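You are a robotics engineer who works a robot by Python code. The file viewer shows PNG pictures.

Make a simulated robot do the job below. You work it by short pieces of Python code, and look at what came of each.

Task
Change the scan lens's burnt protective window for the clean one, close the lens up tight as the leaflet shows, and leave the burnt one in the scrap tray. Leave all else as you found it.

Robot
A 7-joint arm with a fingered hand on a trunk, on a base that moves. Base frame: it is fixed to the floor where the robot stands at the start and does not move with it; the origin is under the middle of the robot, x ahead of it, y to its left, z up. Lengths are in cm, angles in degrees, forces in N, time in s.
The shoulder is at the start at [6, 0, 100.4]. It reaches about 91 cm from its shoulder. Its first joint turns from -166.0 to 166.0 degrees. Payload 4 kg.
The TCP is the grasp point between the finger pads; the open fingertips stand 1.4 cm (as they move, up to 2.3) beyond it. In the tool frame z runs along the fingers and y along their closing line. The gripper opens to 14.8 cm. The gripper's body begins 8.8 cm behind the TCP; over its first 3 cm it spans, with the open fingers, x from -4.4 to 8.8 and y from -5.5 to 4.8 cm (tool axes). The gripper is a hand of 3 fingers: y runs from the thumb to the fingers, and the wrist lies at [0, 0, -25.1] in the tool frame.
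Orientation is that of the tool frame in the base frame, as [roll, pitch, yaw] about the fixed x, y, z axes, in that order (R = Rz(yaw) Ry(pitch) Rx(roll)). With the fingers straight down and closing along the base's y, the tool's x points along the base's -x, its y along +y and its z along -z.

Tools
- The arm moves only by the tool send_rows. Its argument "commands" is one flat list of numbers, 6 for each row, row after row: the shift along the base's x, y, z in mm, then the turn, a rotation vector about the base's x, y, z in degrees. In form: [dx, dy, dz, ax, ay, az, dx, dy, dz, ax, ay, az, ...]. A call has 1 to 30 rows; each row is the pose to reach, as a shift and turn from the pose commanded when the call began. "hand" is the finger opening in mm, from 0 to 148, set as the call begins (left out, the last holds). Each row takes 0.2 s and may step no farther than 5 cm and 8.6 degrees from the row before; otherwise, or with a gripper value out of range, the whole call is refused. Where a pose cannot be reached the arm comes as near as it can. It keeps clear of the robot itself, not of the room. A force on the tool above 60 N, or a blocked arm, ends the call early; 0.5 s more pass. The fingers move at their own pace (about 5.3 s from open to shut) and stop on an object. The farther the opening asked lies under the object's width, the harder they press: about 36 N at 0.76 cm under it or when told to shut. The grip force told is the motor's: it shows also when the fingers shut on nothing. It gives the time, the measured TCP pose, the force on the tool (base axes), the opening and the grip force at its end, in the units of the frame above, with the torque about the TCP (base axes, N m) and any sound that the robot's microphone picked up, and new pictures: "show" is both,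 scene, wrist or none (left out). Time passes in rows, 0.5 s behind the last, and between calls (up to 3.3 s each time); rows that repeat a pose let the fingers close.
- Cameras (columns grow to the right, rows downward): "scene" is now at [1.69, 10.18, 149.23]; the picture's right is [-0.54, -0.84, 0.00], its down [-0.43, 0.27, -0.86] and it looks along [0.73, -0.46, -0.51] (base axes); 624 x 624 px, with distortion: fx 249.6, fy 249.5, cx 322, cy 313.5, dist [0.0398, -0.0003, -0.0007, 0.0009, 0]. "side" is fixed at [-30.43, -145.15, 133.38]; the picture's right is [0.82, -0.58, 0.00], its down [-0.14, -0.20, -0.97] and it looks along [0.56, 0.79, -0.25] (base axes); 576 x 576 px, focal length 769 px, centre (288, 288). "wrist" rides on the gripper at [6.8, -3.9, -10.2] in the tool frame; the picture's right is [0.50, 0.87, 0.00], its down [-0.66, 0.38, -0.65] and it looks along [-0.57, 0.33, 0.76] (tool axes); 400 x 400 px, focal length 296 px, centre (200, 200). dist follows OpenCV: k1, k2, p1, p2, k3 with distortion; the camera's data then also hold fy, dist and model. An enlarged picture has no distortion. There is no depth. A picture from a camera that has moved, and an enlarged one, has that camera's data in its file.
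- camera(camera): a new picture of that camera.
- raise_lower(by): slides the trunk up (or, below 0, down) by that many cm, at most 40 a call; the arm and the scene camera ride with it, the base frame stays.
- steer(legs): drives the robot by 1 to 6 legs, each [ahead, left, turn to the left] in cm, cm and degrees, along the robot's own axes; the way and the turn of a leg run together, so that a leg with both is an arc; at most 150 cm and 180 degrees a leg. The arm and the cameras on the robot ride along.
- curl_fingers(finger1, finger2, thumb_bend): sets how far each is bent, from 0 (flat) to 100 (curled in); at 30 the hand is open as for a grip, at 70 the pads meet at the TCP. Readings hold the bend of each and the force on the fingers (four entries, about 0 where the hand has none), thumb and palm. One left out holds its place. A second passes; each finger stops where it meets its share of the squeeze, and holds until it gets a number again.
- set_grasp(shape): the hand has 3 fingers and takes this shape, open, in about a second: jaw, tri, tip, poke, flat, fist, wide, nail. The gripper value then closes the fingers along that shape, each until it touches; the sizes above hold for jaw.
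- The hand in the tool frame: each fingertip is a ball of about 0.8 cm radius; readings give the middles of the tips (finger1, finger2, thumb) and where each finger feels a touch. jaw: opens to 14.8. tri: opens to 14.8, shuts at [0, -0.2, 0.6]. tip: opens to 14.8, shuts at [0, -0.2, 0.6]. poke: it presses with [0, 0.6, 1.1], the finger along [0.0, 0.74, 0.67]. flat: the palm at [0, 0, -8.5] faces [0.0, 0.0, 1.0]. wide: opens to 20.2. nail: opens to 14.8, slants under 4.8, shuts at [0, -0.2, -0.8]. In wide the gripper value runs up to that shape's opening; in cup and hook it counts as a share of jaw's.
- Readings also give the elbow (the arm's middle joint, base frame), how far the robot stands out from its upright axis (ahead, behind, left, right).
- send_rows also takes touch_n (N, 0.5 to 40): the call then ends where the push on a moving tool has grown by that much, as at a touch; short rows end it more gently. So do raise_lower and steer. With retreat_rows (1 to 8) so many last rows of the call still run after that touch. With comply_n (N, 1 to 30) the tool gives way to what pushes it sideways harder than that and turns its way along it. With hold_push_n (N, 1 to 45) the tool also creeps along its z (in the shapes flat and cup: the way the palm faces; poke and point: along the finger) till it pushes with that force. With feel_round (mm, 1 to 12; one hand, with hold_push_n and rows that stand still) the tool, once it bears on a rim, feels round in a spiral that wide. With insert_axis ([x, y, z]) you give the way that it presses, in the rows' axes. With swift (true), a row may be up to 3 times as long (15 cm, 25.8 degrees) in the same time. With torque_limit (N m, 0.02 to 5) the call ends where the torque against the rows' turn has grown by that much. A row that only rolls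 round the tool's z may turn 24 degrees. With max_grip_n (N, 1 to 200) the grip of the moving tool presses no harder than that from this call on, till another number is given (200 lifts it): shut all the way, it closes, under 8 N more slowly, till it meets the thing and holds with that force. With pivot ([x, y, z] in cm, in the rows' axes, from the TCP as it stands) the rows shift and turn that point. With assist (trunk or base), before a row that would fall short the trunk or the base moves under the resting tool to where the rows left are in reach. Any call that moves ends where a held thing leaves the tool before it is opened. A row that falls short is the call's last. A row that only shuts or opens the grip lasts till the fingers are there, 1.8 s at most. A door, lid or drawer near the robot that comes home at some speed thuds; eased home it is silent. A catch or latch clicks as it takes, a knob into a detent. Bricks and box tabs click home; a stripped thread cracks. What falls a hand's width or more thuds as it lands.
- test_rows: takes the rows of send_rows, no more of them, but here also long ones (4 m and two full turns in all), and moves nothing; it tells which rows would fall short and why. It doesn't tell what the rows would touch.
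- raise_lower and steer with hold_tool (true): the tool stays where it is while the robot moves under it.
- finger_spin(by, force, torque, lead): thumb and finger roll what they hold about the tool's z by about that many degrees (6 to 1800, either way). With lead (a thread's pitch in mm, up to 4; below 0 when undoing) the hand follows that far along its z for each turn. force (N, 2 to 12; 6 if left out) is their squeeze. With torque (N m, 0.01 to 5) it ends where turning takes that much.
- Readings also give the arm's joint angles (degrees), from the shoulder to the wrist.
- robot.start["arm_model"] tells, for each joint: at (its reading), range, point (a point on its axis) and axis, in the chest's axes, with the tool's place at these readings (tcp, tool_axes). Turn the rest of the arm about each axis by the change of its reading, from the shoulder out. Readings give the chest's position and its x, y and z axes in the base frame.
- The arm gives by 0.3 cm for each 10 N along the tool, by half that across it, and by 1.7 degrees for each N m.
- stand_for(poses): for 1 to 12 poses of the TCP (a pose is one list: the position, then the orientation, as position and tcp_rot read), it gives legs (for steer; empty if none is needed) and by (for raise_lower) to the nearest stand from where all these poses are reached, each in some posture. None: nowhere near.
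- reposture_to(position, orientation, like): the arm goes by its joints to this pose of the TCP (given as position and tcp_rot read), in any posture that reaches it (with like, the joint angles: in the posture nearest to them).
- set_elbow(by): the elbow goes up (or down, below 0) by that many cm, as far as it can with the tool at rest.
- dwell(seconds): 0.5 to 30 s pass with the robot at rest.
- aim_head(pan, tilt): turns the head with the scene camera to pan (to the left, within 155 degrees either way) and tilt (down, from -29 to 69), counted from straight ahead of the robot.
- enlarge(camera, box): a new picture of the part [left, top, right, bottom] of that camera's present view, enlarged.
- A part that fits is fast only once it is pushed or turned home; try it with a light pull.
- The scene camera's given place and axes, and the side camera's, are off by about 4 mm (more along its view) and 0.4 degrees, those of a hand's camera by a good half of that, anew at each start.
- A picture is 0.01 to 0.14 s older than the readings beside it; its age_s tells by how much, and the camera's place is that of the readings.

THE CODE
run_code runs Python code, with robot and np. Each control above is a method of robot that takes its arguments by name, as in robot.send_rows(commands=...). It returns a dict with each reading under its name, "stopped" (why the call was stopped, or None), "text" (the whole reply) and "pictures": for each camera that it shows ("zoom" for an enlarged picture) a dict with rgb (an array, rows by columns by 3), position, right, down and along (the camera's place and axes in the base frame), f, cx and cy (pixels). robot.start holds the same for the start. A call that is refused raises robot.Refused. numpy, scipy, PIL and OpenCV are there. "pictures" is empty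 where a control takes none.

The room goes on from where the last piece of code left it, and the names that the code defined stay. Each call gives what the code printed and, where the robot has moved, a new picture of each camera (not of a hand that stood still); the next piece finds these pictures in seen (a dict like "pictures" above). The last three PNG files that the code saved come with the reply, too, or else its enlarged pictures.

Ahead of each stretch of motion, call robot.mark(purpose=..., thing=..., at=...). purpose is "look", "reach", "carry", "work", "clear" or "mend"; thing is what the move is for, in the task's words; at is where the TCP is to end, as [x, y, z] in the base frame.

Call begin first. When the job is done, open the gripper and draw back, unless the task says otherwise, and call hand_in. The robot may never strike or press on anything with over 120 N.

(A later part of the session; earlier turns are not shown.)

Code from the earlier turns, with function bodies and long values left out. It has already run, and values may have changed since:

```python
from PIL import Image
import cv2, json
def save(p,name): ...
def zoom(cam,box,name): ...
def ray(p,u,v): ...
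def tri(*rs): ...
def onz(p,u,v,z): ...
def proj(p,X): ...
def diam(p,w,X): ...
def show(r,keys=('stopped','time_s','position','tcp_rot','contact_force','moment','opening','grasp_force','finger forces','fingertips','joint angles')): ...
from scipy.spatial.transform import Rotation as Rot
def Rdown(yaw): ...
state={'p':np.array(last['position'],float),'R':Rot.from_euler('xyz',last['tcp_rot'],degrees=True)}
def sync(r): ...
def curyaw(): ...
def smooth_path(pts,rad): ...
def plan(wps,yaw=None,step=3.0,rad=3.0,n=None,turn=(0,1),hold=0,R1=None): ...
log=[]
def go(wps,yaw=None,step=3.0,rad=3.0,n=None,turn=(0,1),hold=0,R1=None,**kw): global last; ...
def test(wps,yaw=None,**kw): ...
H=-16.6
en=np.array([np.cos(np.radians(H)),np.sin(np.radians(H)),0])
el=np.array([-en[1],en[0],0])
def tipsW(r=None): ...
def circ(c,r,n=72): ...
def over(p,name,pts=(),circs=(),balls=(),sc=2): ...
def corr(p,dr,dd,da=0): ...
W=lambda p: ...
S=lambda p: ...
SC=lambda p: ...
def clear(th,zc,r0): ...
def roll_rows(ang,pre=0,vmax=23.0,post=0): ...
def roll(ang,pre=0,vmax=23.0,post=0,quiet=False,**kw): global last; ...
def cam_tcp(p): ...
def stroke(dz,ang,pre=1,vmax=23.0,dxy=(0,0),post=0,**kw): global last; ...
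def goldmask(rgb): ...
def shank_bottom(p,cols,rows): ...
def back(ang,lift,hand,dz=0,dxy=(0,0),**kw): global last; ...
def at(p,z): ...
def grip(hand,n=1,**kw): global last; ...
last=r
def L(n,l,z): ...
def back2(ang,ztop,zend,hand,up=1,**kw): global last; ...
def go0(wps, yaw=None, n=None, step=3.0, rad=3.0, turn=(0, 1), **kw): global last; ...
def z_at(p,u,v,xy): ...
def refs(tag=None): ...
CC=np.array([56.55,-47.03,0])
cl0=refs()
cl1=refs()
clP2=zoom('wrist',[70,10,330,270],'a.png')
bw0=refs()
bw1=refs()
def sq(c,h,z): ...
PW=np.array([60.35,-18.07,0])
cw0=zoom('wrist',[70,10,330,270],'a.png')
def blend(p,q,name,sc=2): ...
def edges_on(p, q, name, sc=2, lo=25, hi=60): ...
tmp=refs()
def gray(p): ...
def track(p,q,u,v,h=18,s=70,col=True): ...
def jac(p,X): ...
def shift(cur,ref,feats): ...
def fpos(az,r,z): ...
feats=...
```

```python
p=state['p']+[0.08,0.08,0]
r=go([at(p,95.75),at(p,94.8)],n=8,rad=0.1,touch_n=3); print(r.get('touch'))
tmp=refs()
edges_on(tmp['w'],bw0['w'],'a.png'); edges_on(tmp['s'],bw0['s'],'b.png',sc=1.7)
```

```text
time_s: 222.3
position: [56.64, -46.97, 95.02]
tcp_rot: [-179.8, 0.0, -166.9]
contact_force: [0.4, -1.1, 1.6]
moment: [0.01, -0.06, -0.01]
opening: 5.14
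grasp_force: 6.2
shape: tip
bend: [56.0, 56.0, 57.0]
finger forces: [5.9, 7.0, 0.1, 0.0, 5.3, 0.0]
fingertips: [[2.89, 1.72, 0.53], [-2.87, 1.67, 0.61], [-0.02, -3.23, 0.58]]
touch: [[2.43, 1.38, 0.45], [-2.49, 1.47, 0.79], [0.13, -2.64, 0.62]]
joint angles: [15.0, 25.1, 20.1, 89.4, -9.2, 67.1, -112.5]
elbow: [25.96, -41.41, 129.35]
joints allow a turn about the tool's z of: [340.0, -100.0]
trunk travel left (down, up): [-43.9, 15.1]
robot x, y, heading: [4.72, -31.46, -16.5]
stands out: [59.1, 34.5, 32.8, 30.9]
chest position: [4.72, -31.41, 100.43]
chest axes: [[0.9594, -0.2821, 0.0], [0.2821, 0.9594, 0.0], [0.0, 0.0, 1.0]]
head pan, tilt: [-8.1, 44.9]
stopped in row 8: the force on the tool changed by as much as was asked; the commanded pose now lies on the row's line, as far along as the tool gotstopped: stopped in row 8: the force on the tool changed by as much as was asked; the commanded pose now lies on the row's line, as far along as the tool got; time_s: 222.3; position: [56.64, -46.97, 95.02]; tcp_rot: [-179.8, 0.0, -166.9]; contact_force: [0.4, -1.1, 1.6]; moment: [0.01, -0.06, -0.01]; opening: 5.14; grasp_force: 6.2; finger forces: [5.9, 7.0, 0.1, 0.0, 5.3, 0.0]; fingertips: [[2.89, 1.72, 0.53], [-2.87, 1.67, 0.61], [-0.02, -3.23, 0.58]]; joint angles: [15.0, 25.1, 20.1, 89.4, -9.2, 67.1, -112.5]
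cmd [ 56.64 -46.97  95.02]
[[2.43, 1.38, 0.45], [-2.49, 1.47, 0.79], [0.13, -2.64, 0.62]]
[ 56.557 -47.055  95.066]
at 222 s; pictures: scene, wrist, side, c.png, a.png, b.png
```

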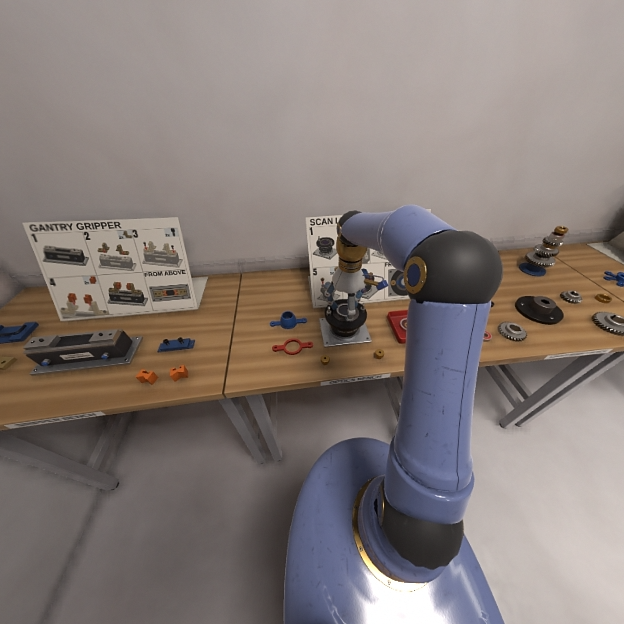

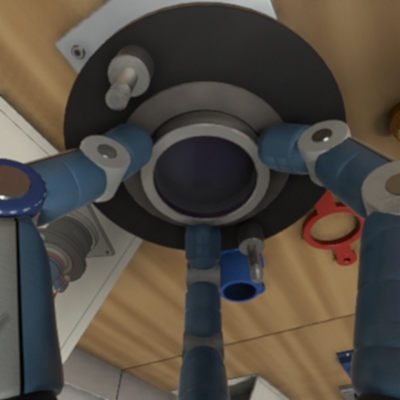

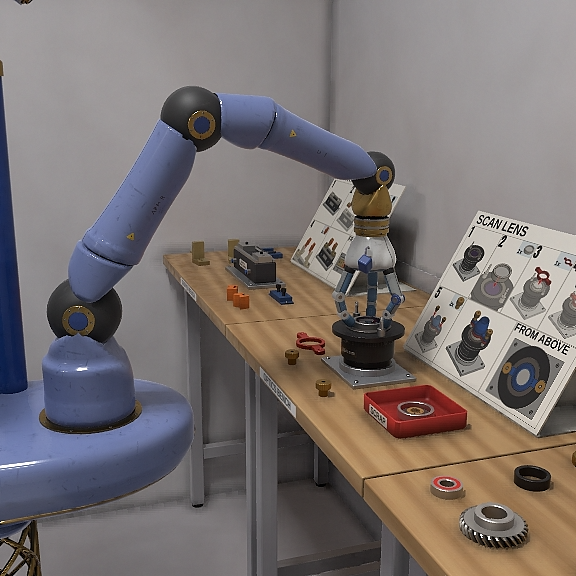

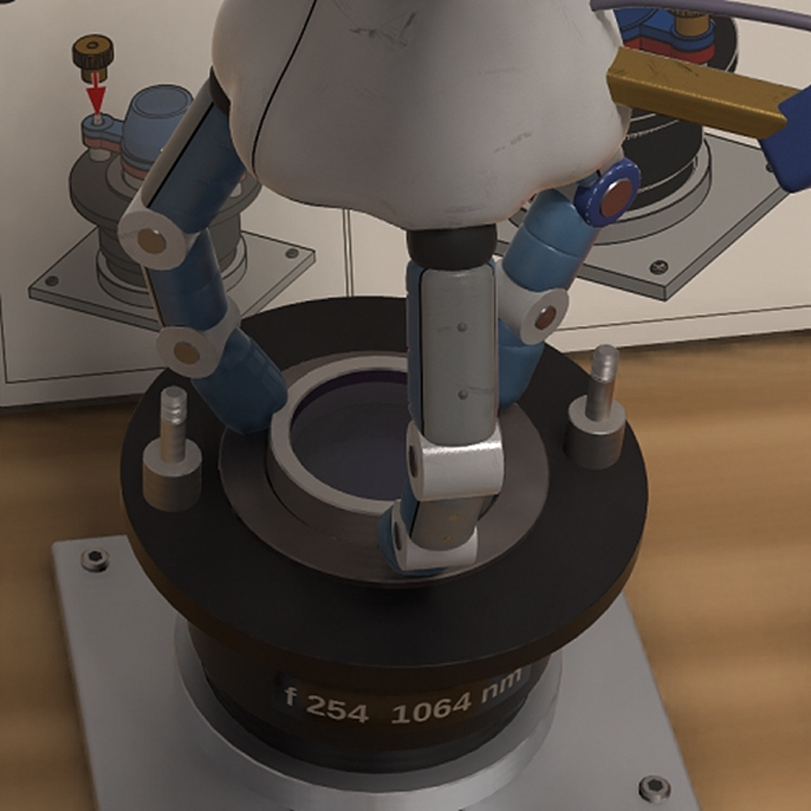

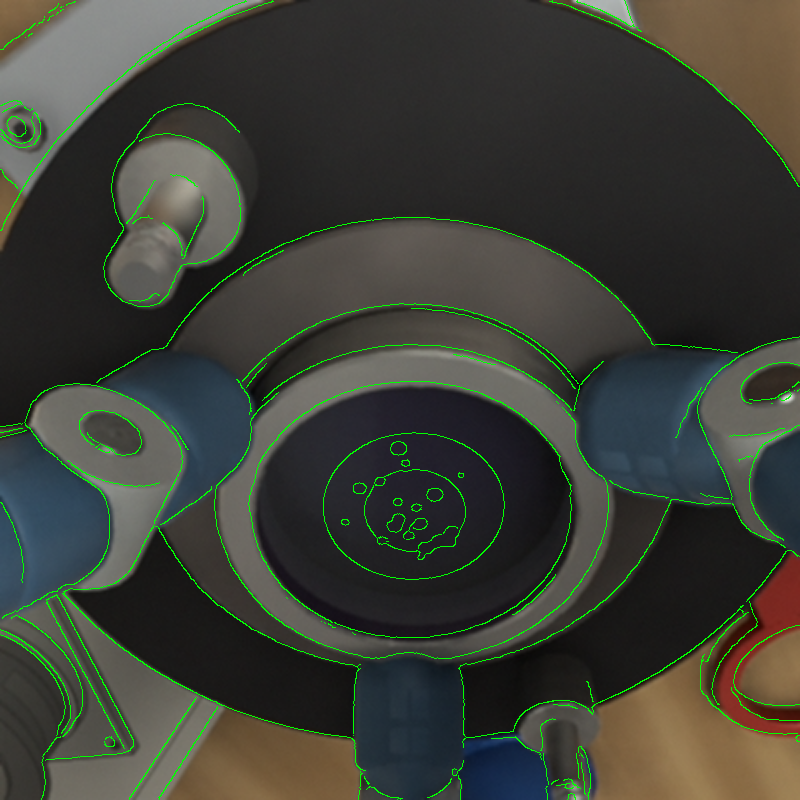

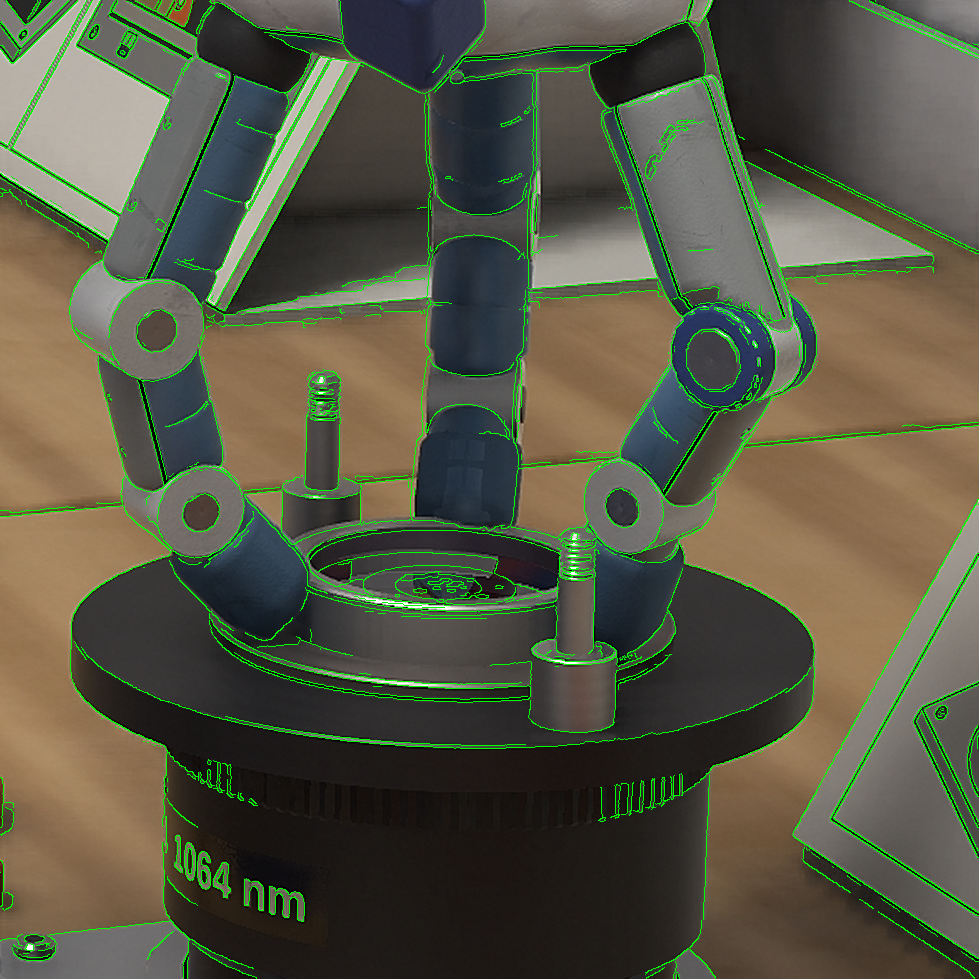

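```python
state['p']=np.array([56.59,-47.0,95.05]); state['R']=Rdown(210+H-0.15)
robot.mark(purpose='clear',thing='clean protective window',at=list(at(CC,100.5)))
grip(64)
PCa=np.array([57.03,-29.5,0])
robot.mark(purpose='reach',thing='red clamp ring of the scan lens',at=list(at(PCa,86.4)))
r=go([at(state['p'],100.8),at(PCa,100.8),at(PCa,87.6)],210+H,step=3.2,rad=[1.8,3.5])
s9=zoom('side',[325,265,421,361],'b.png'); edges_on(s9,cl1['s'],'b.png',sc=1.7)
wb=zoom('wrist',[70,10,330,270],'a.png'); edges_on(wb,clP2,'a.png'); print(cam_tcp(wb))
h9=zoom('scene',[315,275,380,340],'c.png'); over(h9,'c.png',sc=1.4)
```

```text
stopped: None; time_s: 223.7; position: [56.57, -46.83, 95.15]; tcp_rot: [-179.8, -0.1, -166.9]; contact_force: [0.2, 0.6, 0.1]; moment: [0.02, 0.03, 0.04]; opening: 6.35; grasp_force: 0.1; finger forces: [0.0, 0.0, 0.1, 0.0, 0.0, 0.1]; fingertips: [[3.44, 2.0, 0.62], [-3.54, 1.93, 0.63], [-0.04, -4.04, 0.54]]; touch: None
stopped: None; time_s: 227.6; position: [57.12, -29.48, 87.73]; tcp_rot: [180.0, 0.2, -166.4]; contact_force: [-0.1, 0.4, 0.3]; moment: [-0.03, 0.0, 0.03]; opening: 6.38; grasp_force: 0.1; finger forces: [0.0, 0.1, 0.0, 0.0, 0.0, 0.0]; fingertips: [[3.44, 2.0, 0.62], [-3.46, 1.94, 0.65], [-0.04, -4.04, 0.54]]; joint angles: [-2.8, 28.5, 23.8, 99.3, -13.6, 54.8, -88.1]
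cmd [ 57.03 -29.5   87.6 ]
[ 56.871 -29.47   87.71 ]
at 228 s; pictures: scene, wrist, side, b.png, a.png, c.png
```

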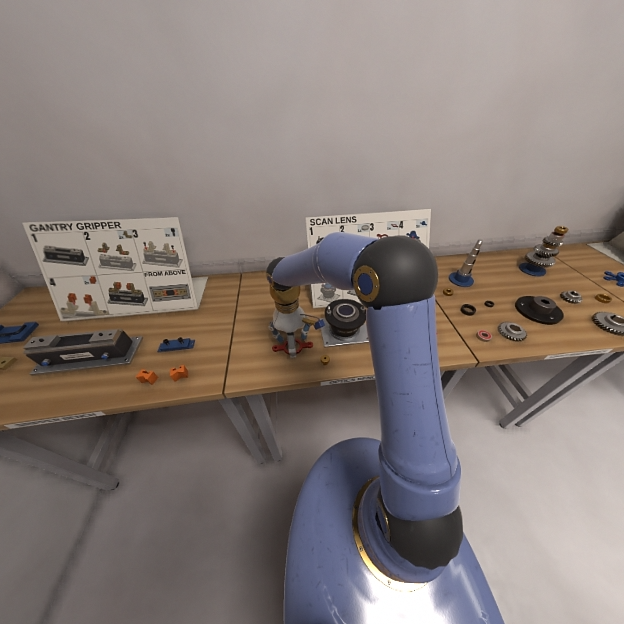

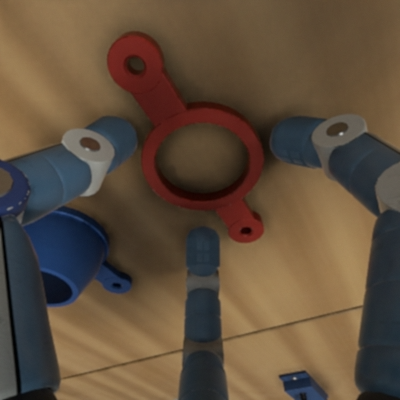

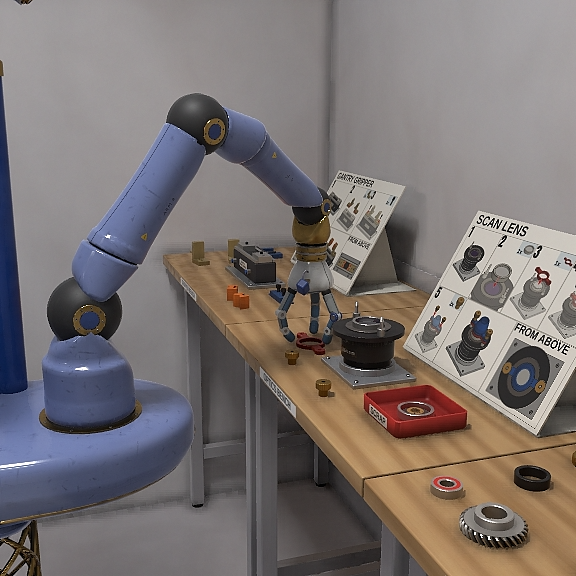

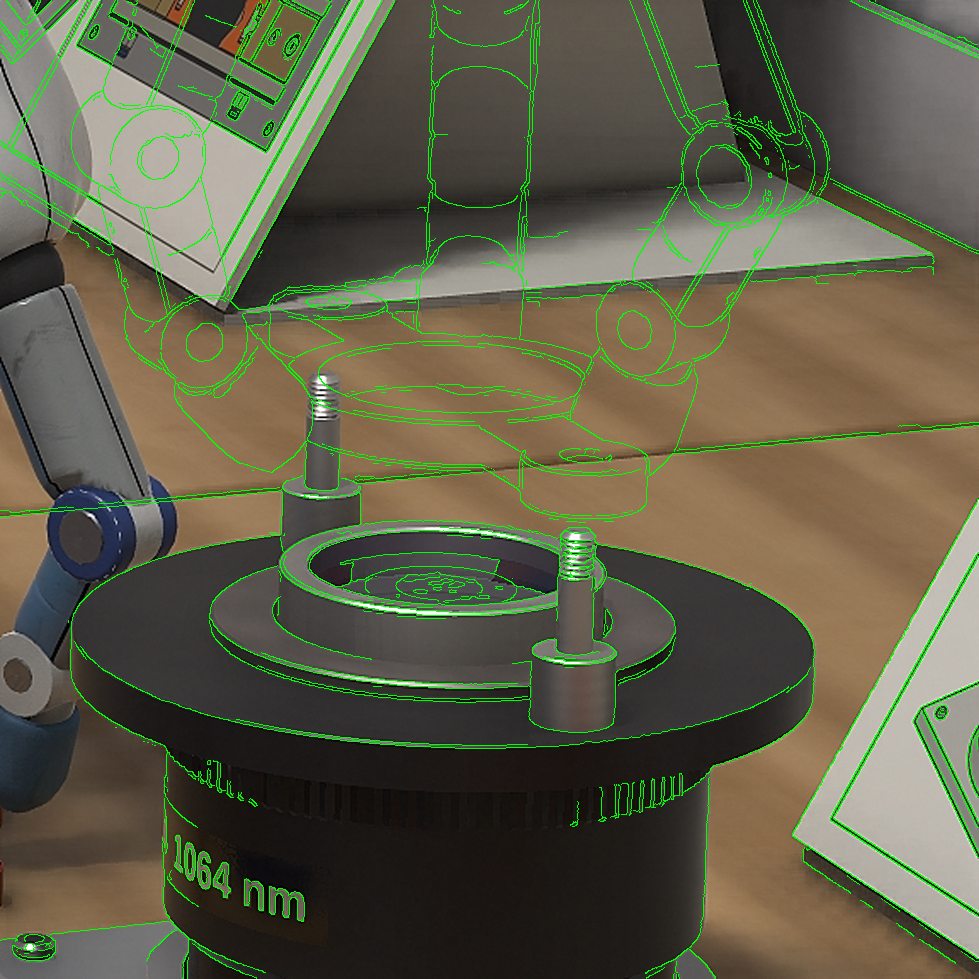

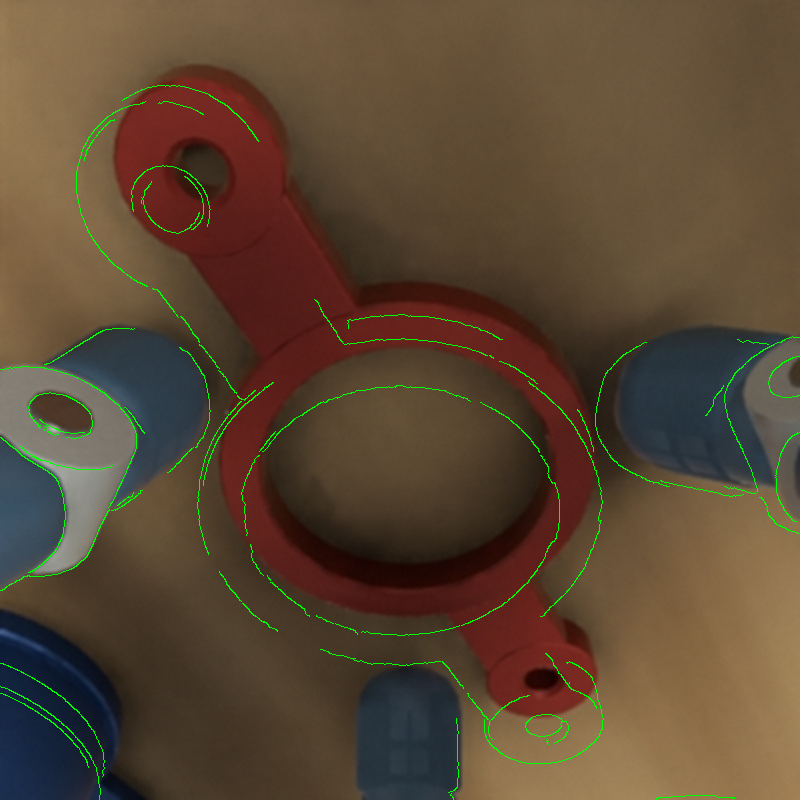

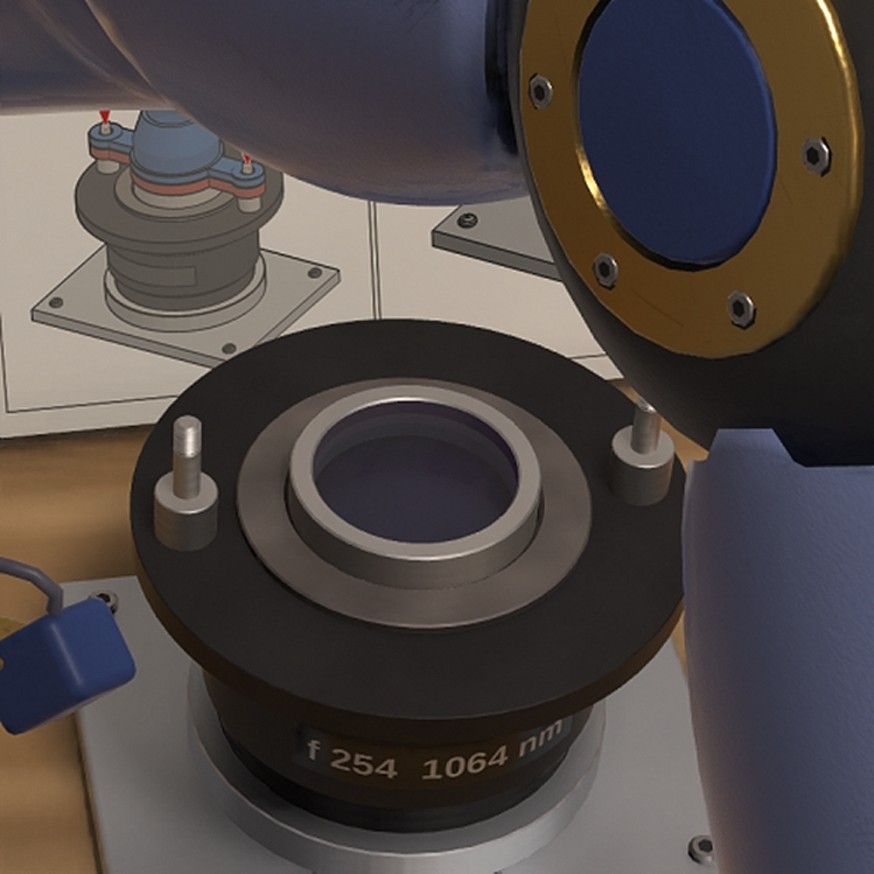

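```python
r=go([at(PCa,86.15)],n=6,touch_n=3,hand=60)
grip(40,n=2,max_grip_n=6)
cl2=zoom('wrist',[70,10,330,270],'a.png'); edges_on(cl2,cl0['w'],'a.png'); print(cam_tcp(cl2))
s9=zoom('side',[275,310,345,380],'b.png'); over(s9,'b.png',sc=1.5)
```

```text
time_s: 229.3
position: [57.07, -29.52, 86.57]
tcp_rot: [180.0, 0.2, -166.4]
contact_force: [-0.2, -0.7, 1.3]
moment: [-0.01, -0.03, -0.02]
opening: 6.05
grasp_force: 0.0
shape: tip
bend: [54.0, 54.0, 54.0]
finger forces: [0.3, 0.7, 0.0, 0.0, 0.1, 0.0]
fingertips: [[3.34, 1.84, 0.47], [-3.28, 1.91, 0.61], [-0.05, -3.79, 0.56]]
touch: [-, [-3.03, 1.96, 1.26], -]
joint angles: [-3.0, 29.4, 23.5, 100.2, -14.2, 53.1, -87.7]
elbow: [29.94, -36.49, 128.23]
joints allow a turn about the tool's z of: [320.0, -120.0]
trunk travel left (down, up): [-43.9, 15.1]
robot x, y, heading: [4.72, -31.46, -16.5]
stands out: [55.1, 34.5, 32.8, 30.9]
chest position: [4.72, -31.4, 100.43]
chest axes: [[0.9594, -0.2821, 0.0], [0.2821, 0.9594, -0.0001], [0.0001, 0.0001, 1.0]]
head pan, tilt: [-8.1, 44.9]
stopped in row 6: the force on the tool changed by as much as was asked; the commanded pose now lies on the row's line, as far along as the tool gotstopped: stopped in row 6: the force on the tool changed by as much as was asked; the commanded pose now lies on the row's line, as far along as the tool got; time_s: 229.3; position: [57.07, -29.52, 86.57]; tcp_rot: [180.0, 0.2, -166.4]; contact_force: [-0.2, -0.7, 1.3]; moment: [-0.01, -0.03, -0.02]; opening: 6.05; grasp_force: 0.0; finger forces: [0.3, 0.7, 0.0, 0.0, 0.1, 0.0]; fingertips: [[3.34, 1.84, 0.47], [-3.28, 1.91, 0.61], [-0.05, -3.79, 0.56]]; joint angles: [-3.0, 29.4, 23.5, 100.2, -14.2, 53.1, -87.7]
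cmd [ 57.07 -29.52  86.57]
stopped: None; time_s: 230.4; position: [57.08, -29.51, 86.62]; tcp_rot: [180.0, 0.3, -166.4]; contact_force: [0.1, -0.4, 3.0]; moment: [0.02, -0.04, -0.01]; opening: 5.22; grasp_force: 6.0; finger forces: [5.1, 6.9, 0.0, 0.1, 6.0, 0.1]; fingertips: [[3.07, 1.69, 0.56], [-3.05, 1.77, 0.65], [-0.02, -3.39, 0.63]]; touch: [[2.36, 1.4, 0.67], [-2.68, 1.5, 0.83], [-0.05, -2.9, 0.73]]
[ 56.997 -29.492  86.574]
at 230 s; pictures: scene, wrist, side, a.png, b.png
```

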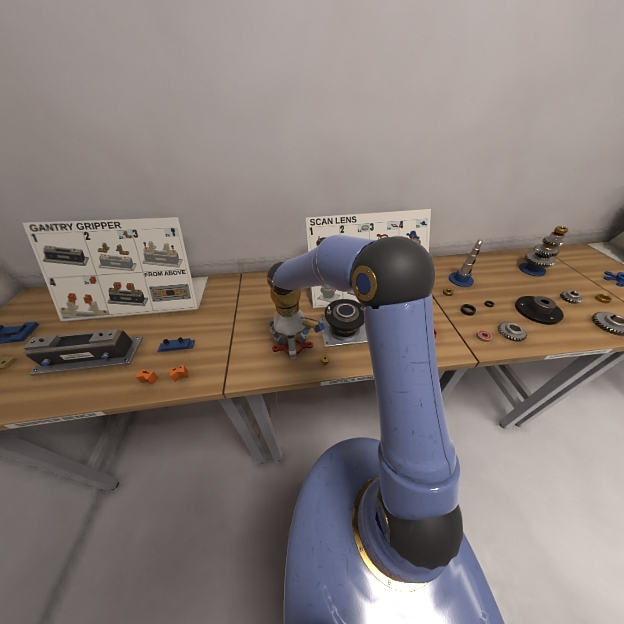

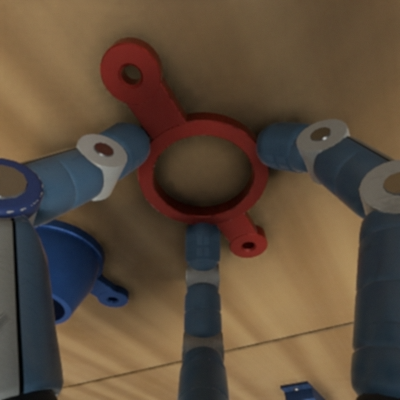

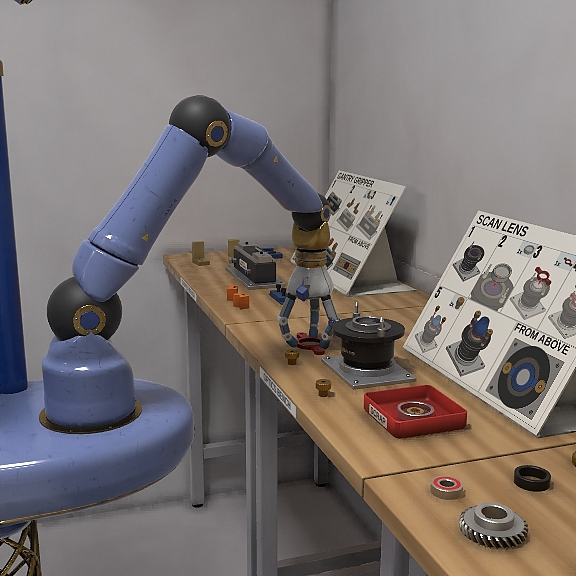

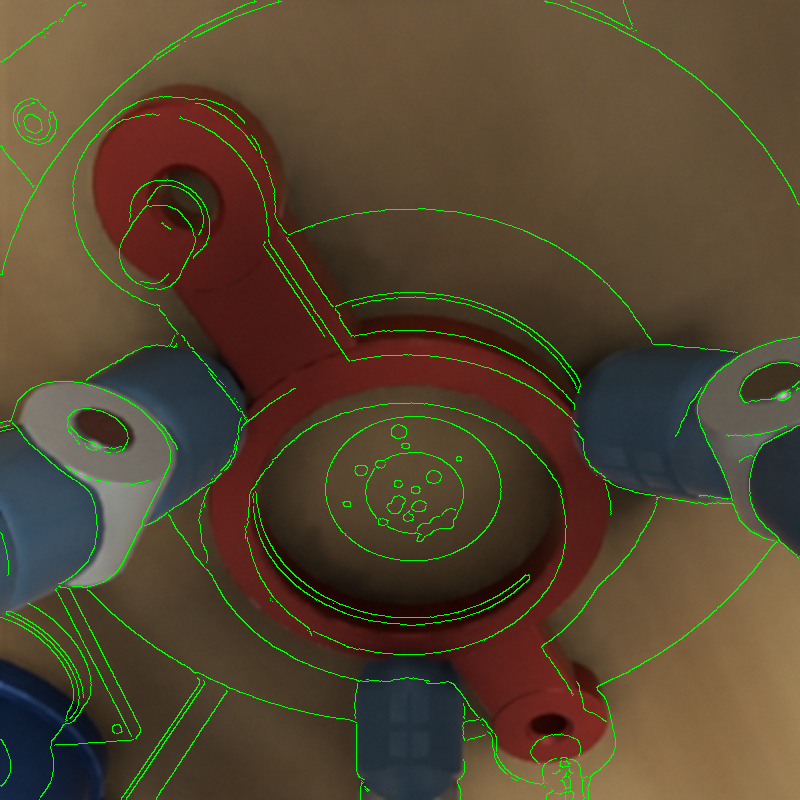

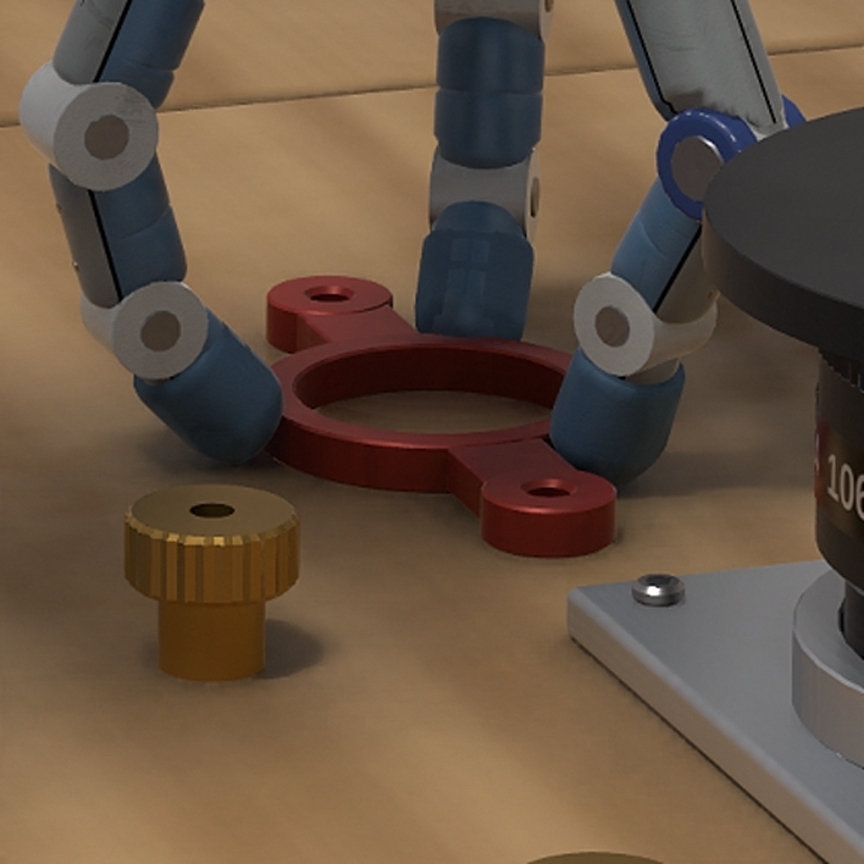

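```python
state['p']=np.array([57.05,-29.5,86.52]); state['R']=Rdown(210+H+0.1)
robot.mark(purpose='carry',thing='red clamp ring of the scan lens',at=list(at(CC,96.1)))
r=go([at(state['p'],87.6)],n=4); print(r.get('touch'))
cl3=zoom('wrist',[70,10,330,270],'a.png'); edges_on(cl3,cl2,'a.png',lo=15,hi=35); print(cam_tcp(cl3))
s9=zoom('side',[275,310,345,380],'b.png'); over(s9,'b.png',sc=1.5)
print(track(cl2,cl3,92,99,h=22,s=10),track(cl2,cl3,275,362,h=22,s=10))
```

```text
stopped: None; time_s: 231.5; position: [57.01, -29.57, 87.52]; tcp_rot: [180.0, 0.2, -166.4]; contact_force: [0.2, -0.4, -0.7]; moment: [0.0, 0.01, 0.01]; opening: 5.21; grasp_force: 6.1; finger forces: [4.8, 5.5, 0.1, 0.0, 5.0, 0.0]; fingertips: [[2.87, 1.8, 0.59], [-2.96, 1.78, 0.68], [-0.02, -3.39, 0.63]]; joint angles: [-2.7, 28.5, 23.8, 99.6, -13.7, 54.6, -88.1]
cmd [ 57.05 -29.5   87.6 ]
[[2.44, 1.38, 0.71], [-2.55, 1.35, 0.79], [-0.06, -2.91, 0.82]]
[ 56.982 -29.45   87.46 ]
(array([ 0.268, -0.98 ], dtype=float32), 0.9697240591049194) (array([-0.073, -0.709], dtype=float32), 0.9896589517593384)
at 232 s; pictures: scene, wrist, side, a.png, b.png
```

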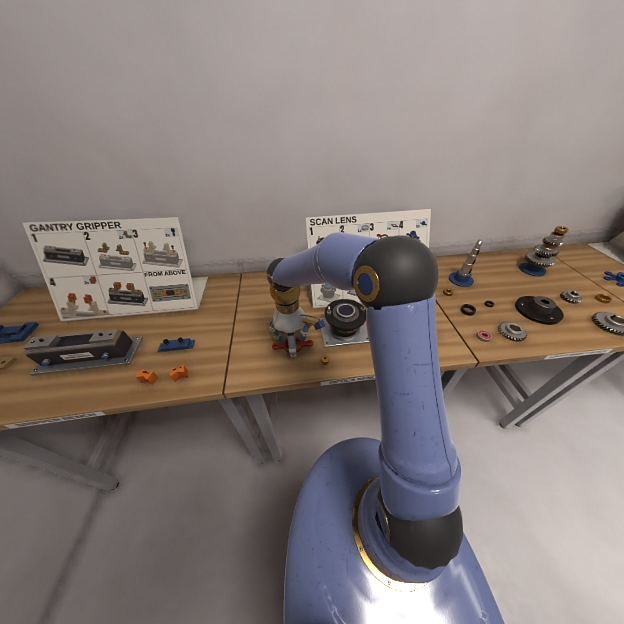

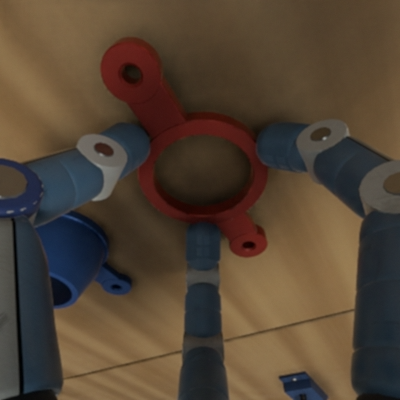

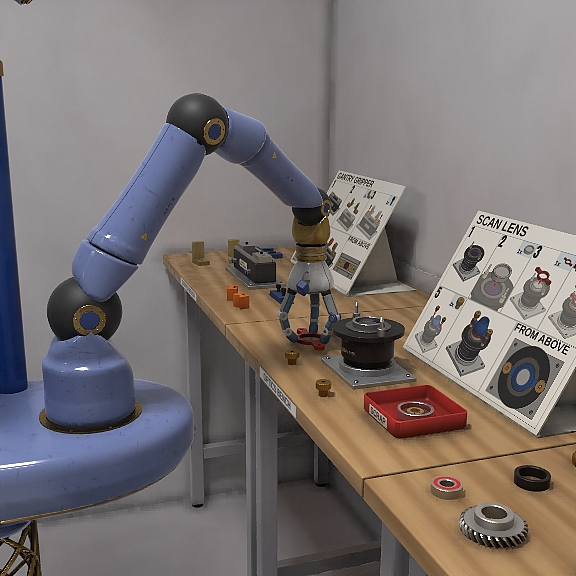

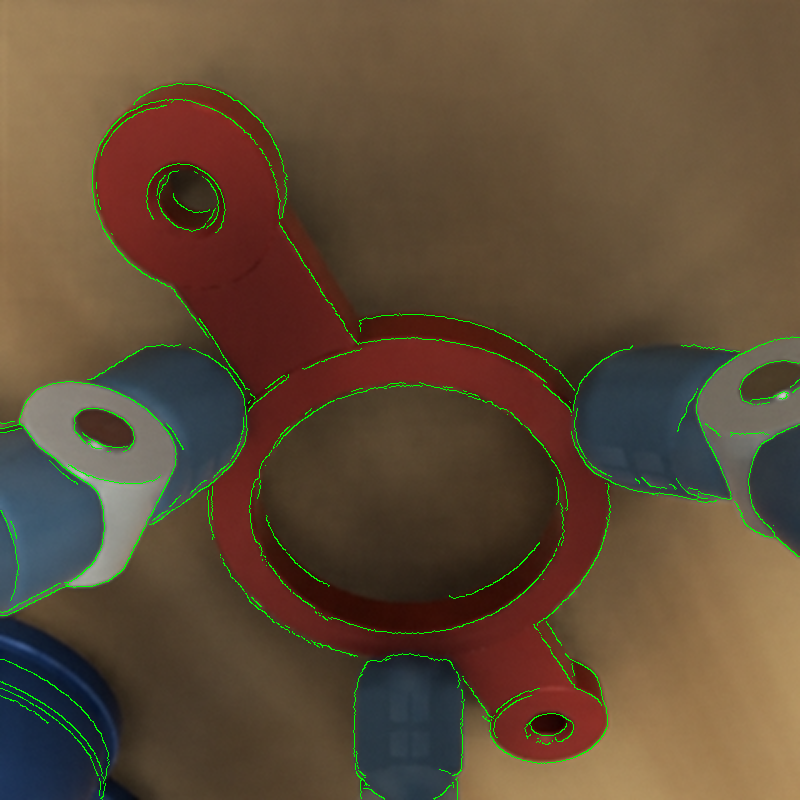

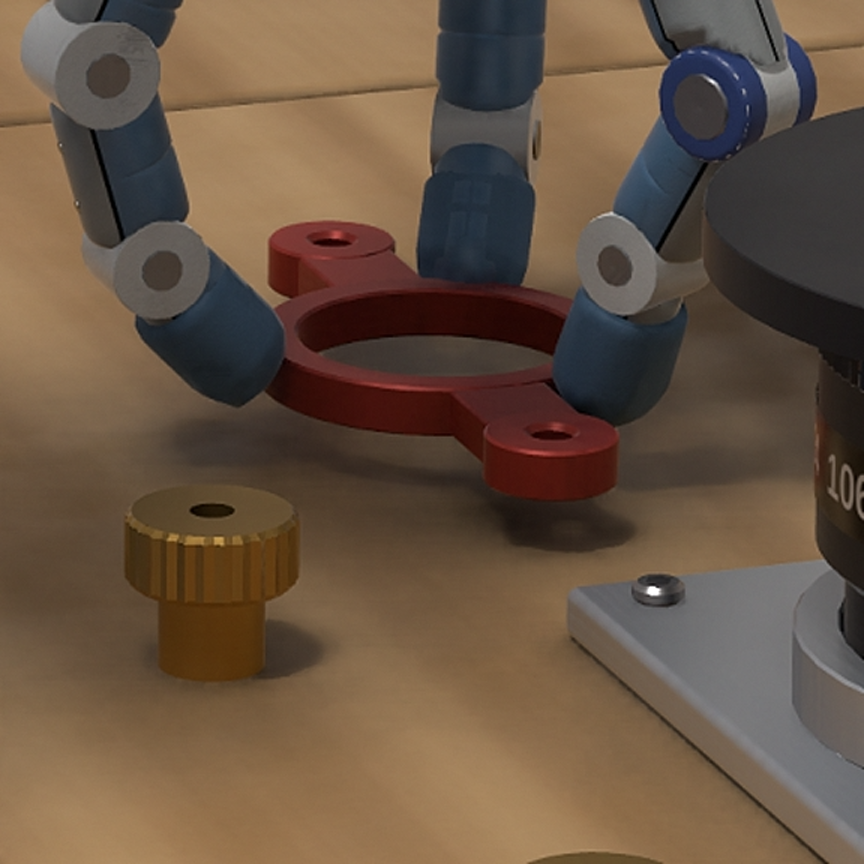

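```python
r=go([at(state['p'],100.3),at(CC,100.3),at(CC,98.6)],210+H,step=2.8,rad=[3.0,1.3])
cur=refs(); print(track(cl3,cur['w'],92,99,h=22,s=10),track(cl3,cur['w'],275,362,h=22,s=10))
over(cur['s'],'b.png',sc=2); over(cur['h'],'c.png',sc=2)
```

```text
stopped: None; time_s: 235.2; position: [56.58, -46.99, 98.51]; tcp_rot: [180.0, 0.2, -166.4]; contact_force: [-0.1, 0.2, 0.1]; moment: [-0.03, -0.04, -0.01]; opening: 5.22; grasp_force: 5.3; finger forces: [4.5, 5.3, 0.0, 0.2, 5.4, 0.1]; fingertips: [[3.0, 1.62, 0.63], [-3.05, 1.75, 0.6], [-0.02, -3.39, 0.63]]; joint angles: [15.4, 23.4, 20.7, 85.8, -8.4, 72.2, -113.7]
cmd [ 56.55 -47.03  98.6 ]
[ 56.541 -46.99   98.46 ]
(array([-1.916, -1.755], dtype=float32), 0.7206809520721436) (array([ 1.553, -1.342], dtype=float32), 0.6869428157806396)
at 235 s; pictures: scene, wrist, side, a.png, b.png, c.png
```

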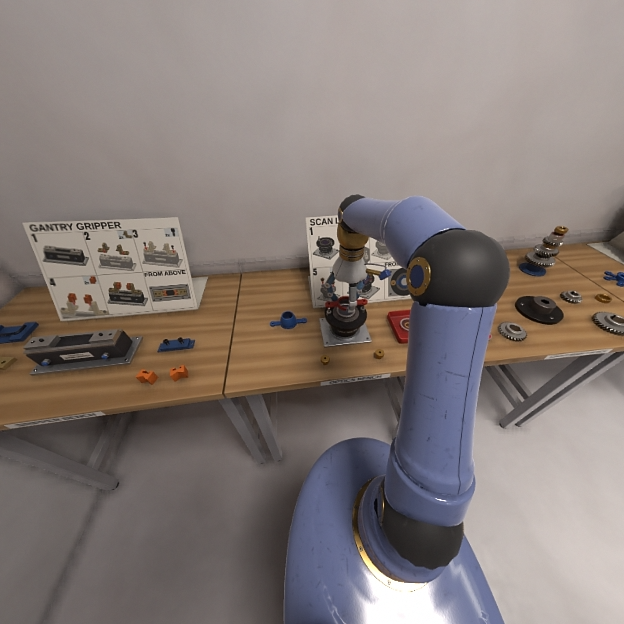

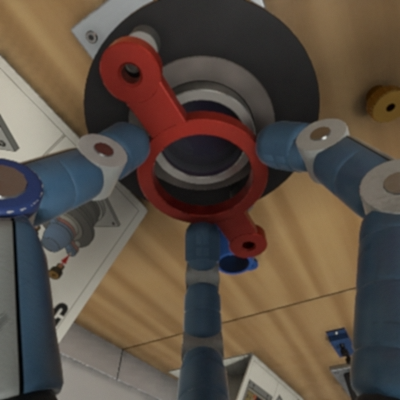

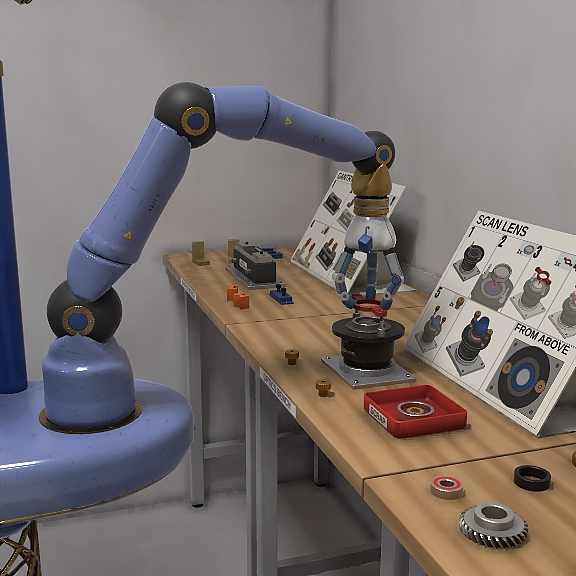

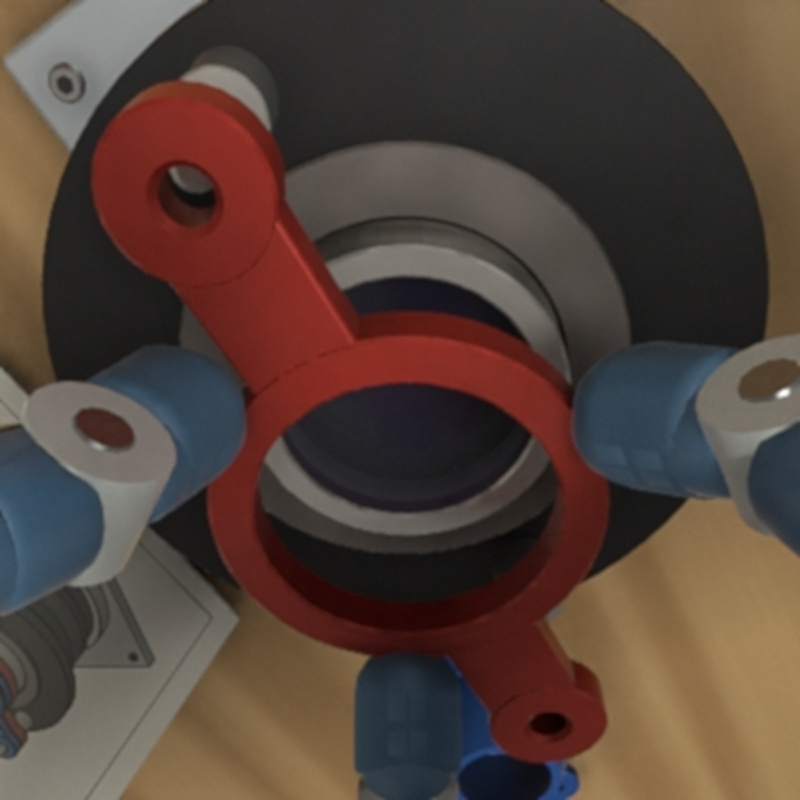

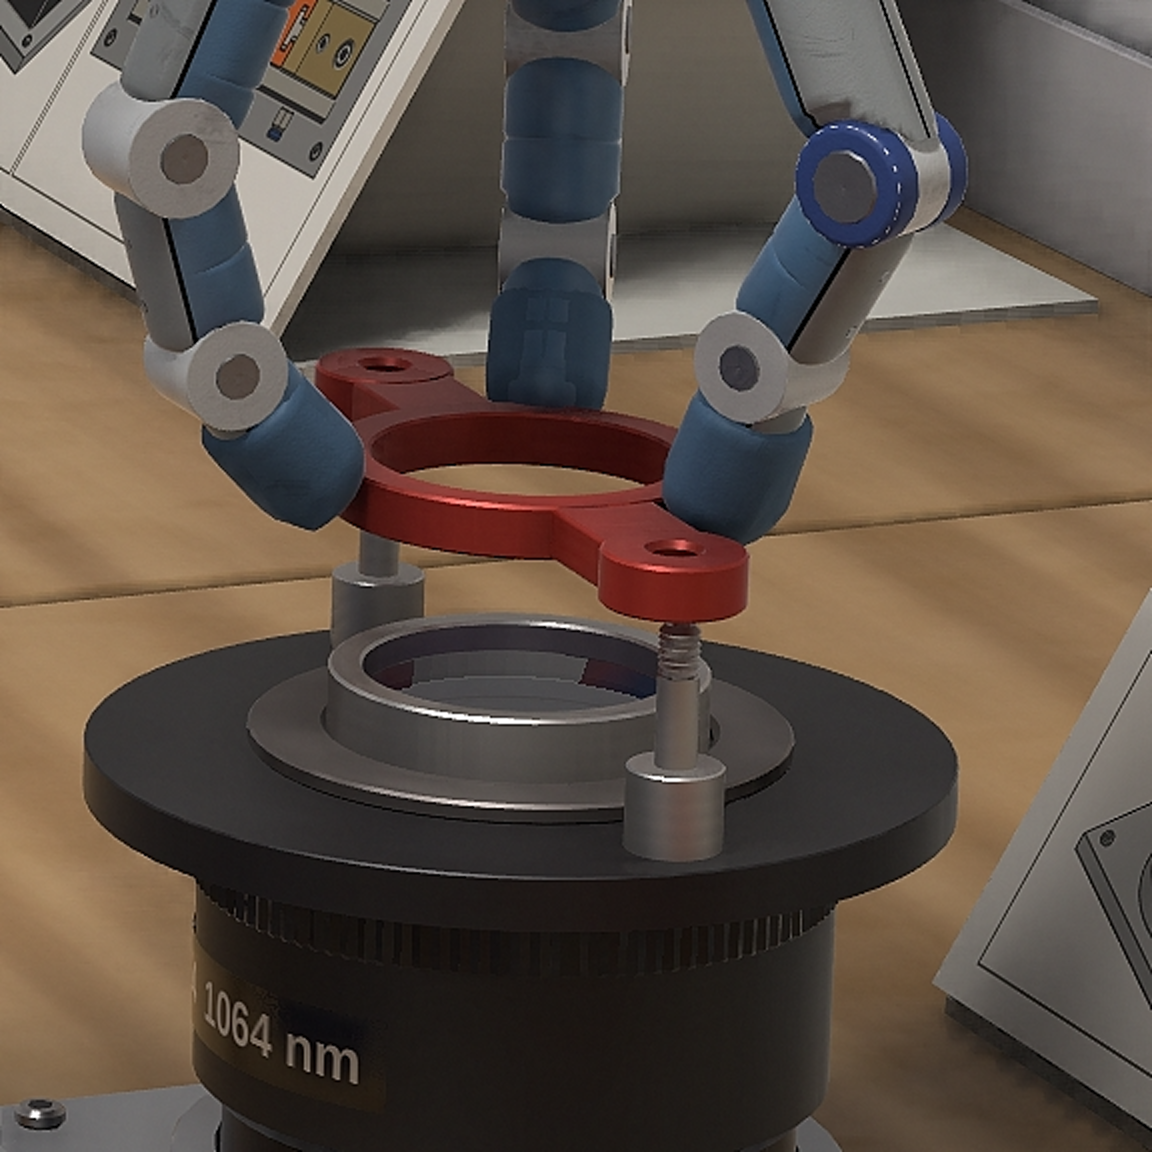

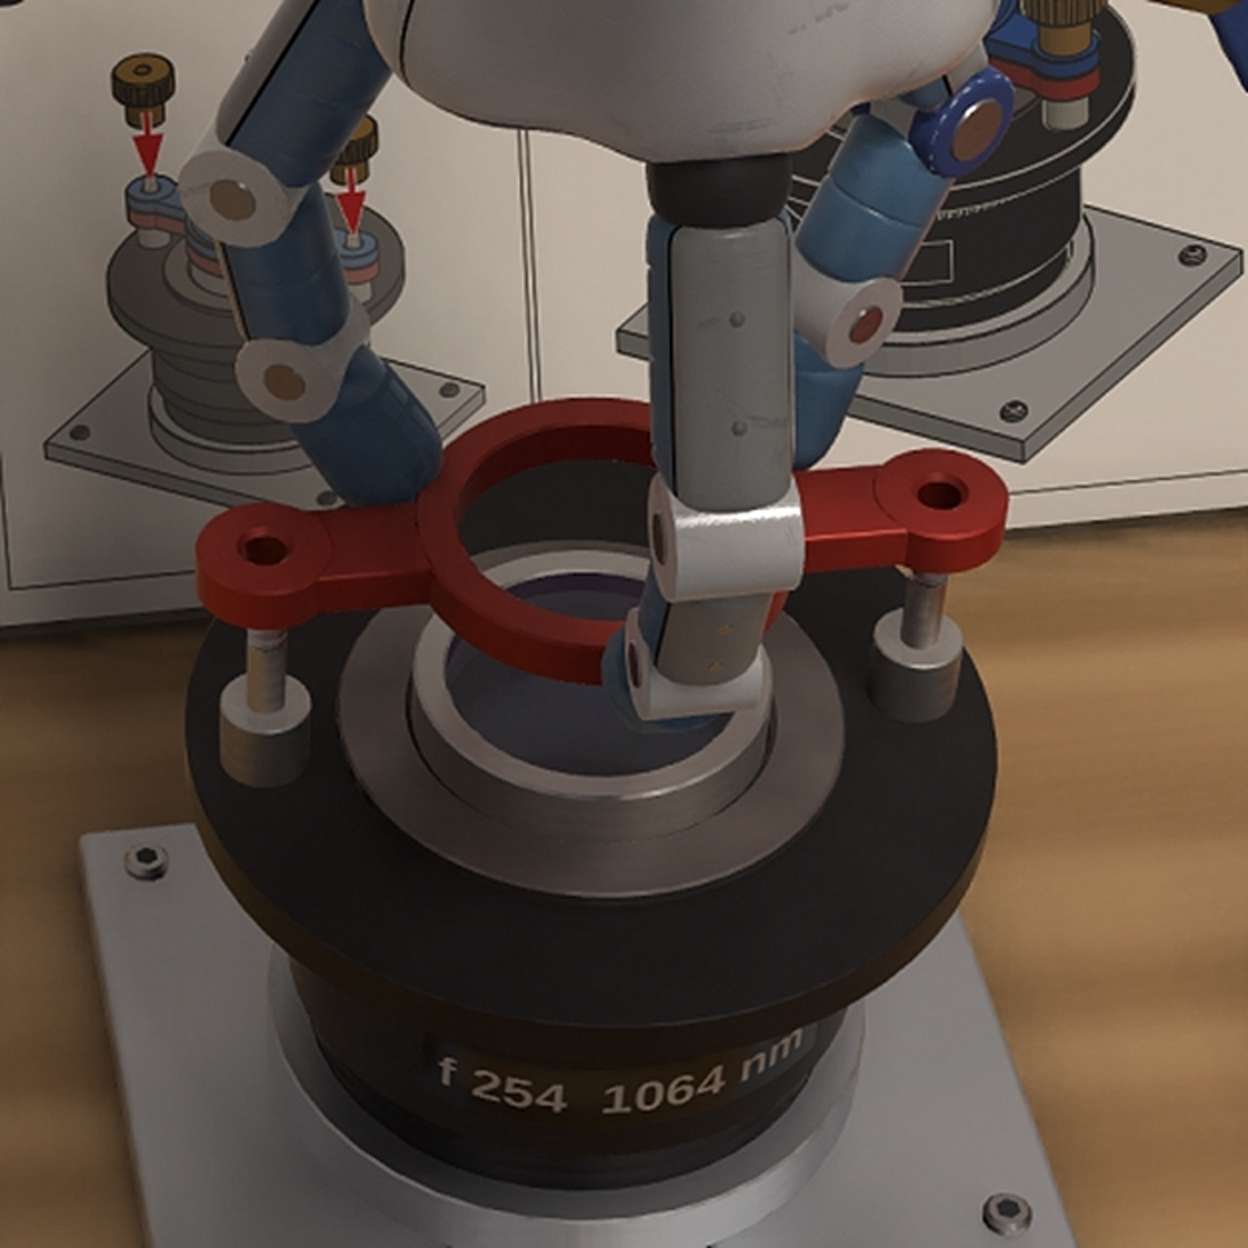

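```python
def T2(d,s,ks,h,kh): return tri(ray(S(d['s']),s[0]/ks,s[1]/ks),ray(SC(d['h']),h[0]/kh,h[1]/kh))[0]
stR=T2(bw0,(510.5,468),1.5,(605,352),1.3); stL=T2(bw0,(286,330),1.5,(174,394),1.3)
poR=T2(cur,(676,768),2,(918,635),2); poL=T2(cur,(378,575),2,(265,703),2)
hR=T2(cur,(674.5,548),2,(942,491),2); hL=T2(cur,(385,365),2,(263.5,546),2)
print(stR,poR,hR); print(stL,poL,hL)
def corr2(hR,hL):
    aR=(stR+poR)/2; aL=(stL+poL)/2
    dR=(aR-hR)[:2]; dL=(aL-hL)[:2]; dyaw=np.degrees(((dR-dL)@en[:2])/10.4)
    print(dR,dL,(dR+dL)/2,dyaw); return np.r_[(dR+dL)/2,0],dyaw
dp,dyaw=corr2(hR,hL)
```

```text
[ 55.071 -52.029  96.641] [ 55.069 -52.082  94.566] [ 54.948 -52.001  97.787]
[ 57.969 -42.088  96.664] [ 57.982 -42.1    94.555] [ 58.062 -42.043  97.832]
[ 0.122 -0.054] [-0.087 -0.051] [ 0.018 -0.052] 1.1047276230989445
at 235 s; pictures: none, as the robot has not moved
```

```python
def insert(dp,dyaw,zs,**kw):
    global last
    rows=[[dp[0]*10,dp[1]*10,-z*10,0,0,dyaw] for z in zs]
    r=robot.send_rows(commands=[float(x) for x in np.ravel(rows)],**kw); last=r; log.append(r)
    state['R']=Rot.from_rotvec([0,0,dyaw],degrees=True)*state['R']
    state['p']=state['p']+[dp[0],dp[1],-zs[-1]]
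    if r['stopped']: state['p'][2]=r['position'][2]
    if 'sound' in r['text']: print(r['text'])
    show(r,('stopped','time_s','position','tcp_rot','contact_force','moment','opening','grasp_force','finger forces','touch')); return r
r=insert(dp,dyaw,[0,0.1,0.25,0.45,0.7,1.05,1.45,1.85,2.15,2.35,2.5,2.62,2.74],touch_n=3)
cur=refs(); edges_on(cur['s'],cl0['s'],'b.png',sc=1.7)
```

```text
stopped: stopped in row 13: the force on the tool changed by as much as was asked; the commanded pose now lies on the row's line, as far along as the tool got; time_s: 238.5; position: [56.57, -47.05, 96.1]; tcp_rot: [-179.9, 0.2, -165.7]; contact_force: [-1.2, 0.0, 1.0]; moment: [0.0, -0.02, 0.02]; opening: 5.22; grasp_force: 6.1; finger forces: [5.1, 5.9, 0.1, 0.0, 6.1, 0.1]; touch: [[2.47, 1.41, 0.65], [-2.58, 1.34, 0.83], [-0.02, -2.91, 0.8]]
[ 56.466 -46.961  95.96 ]
at 238 s; pictures: scene, wrist, side, a.png, c.png, b.png
```

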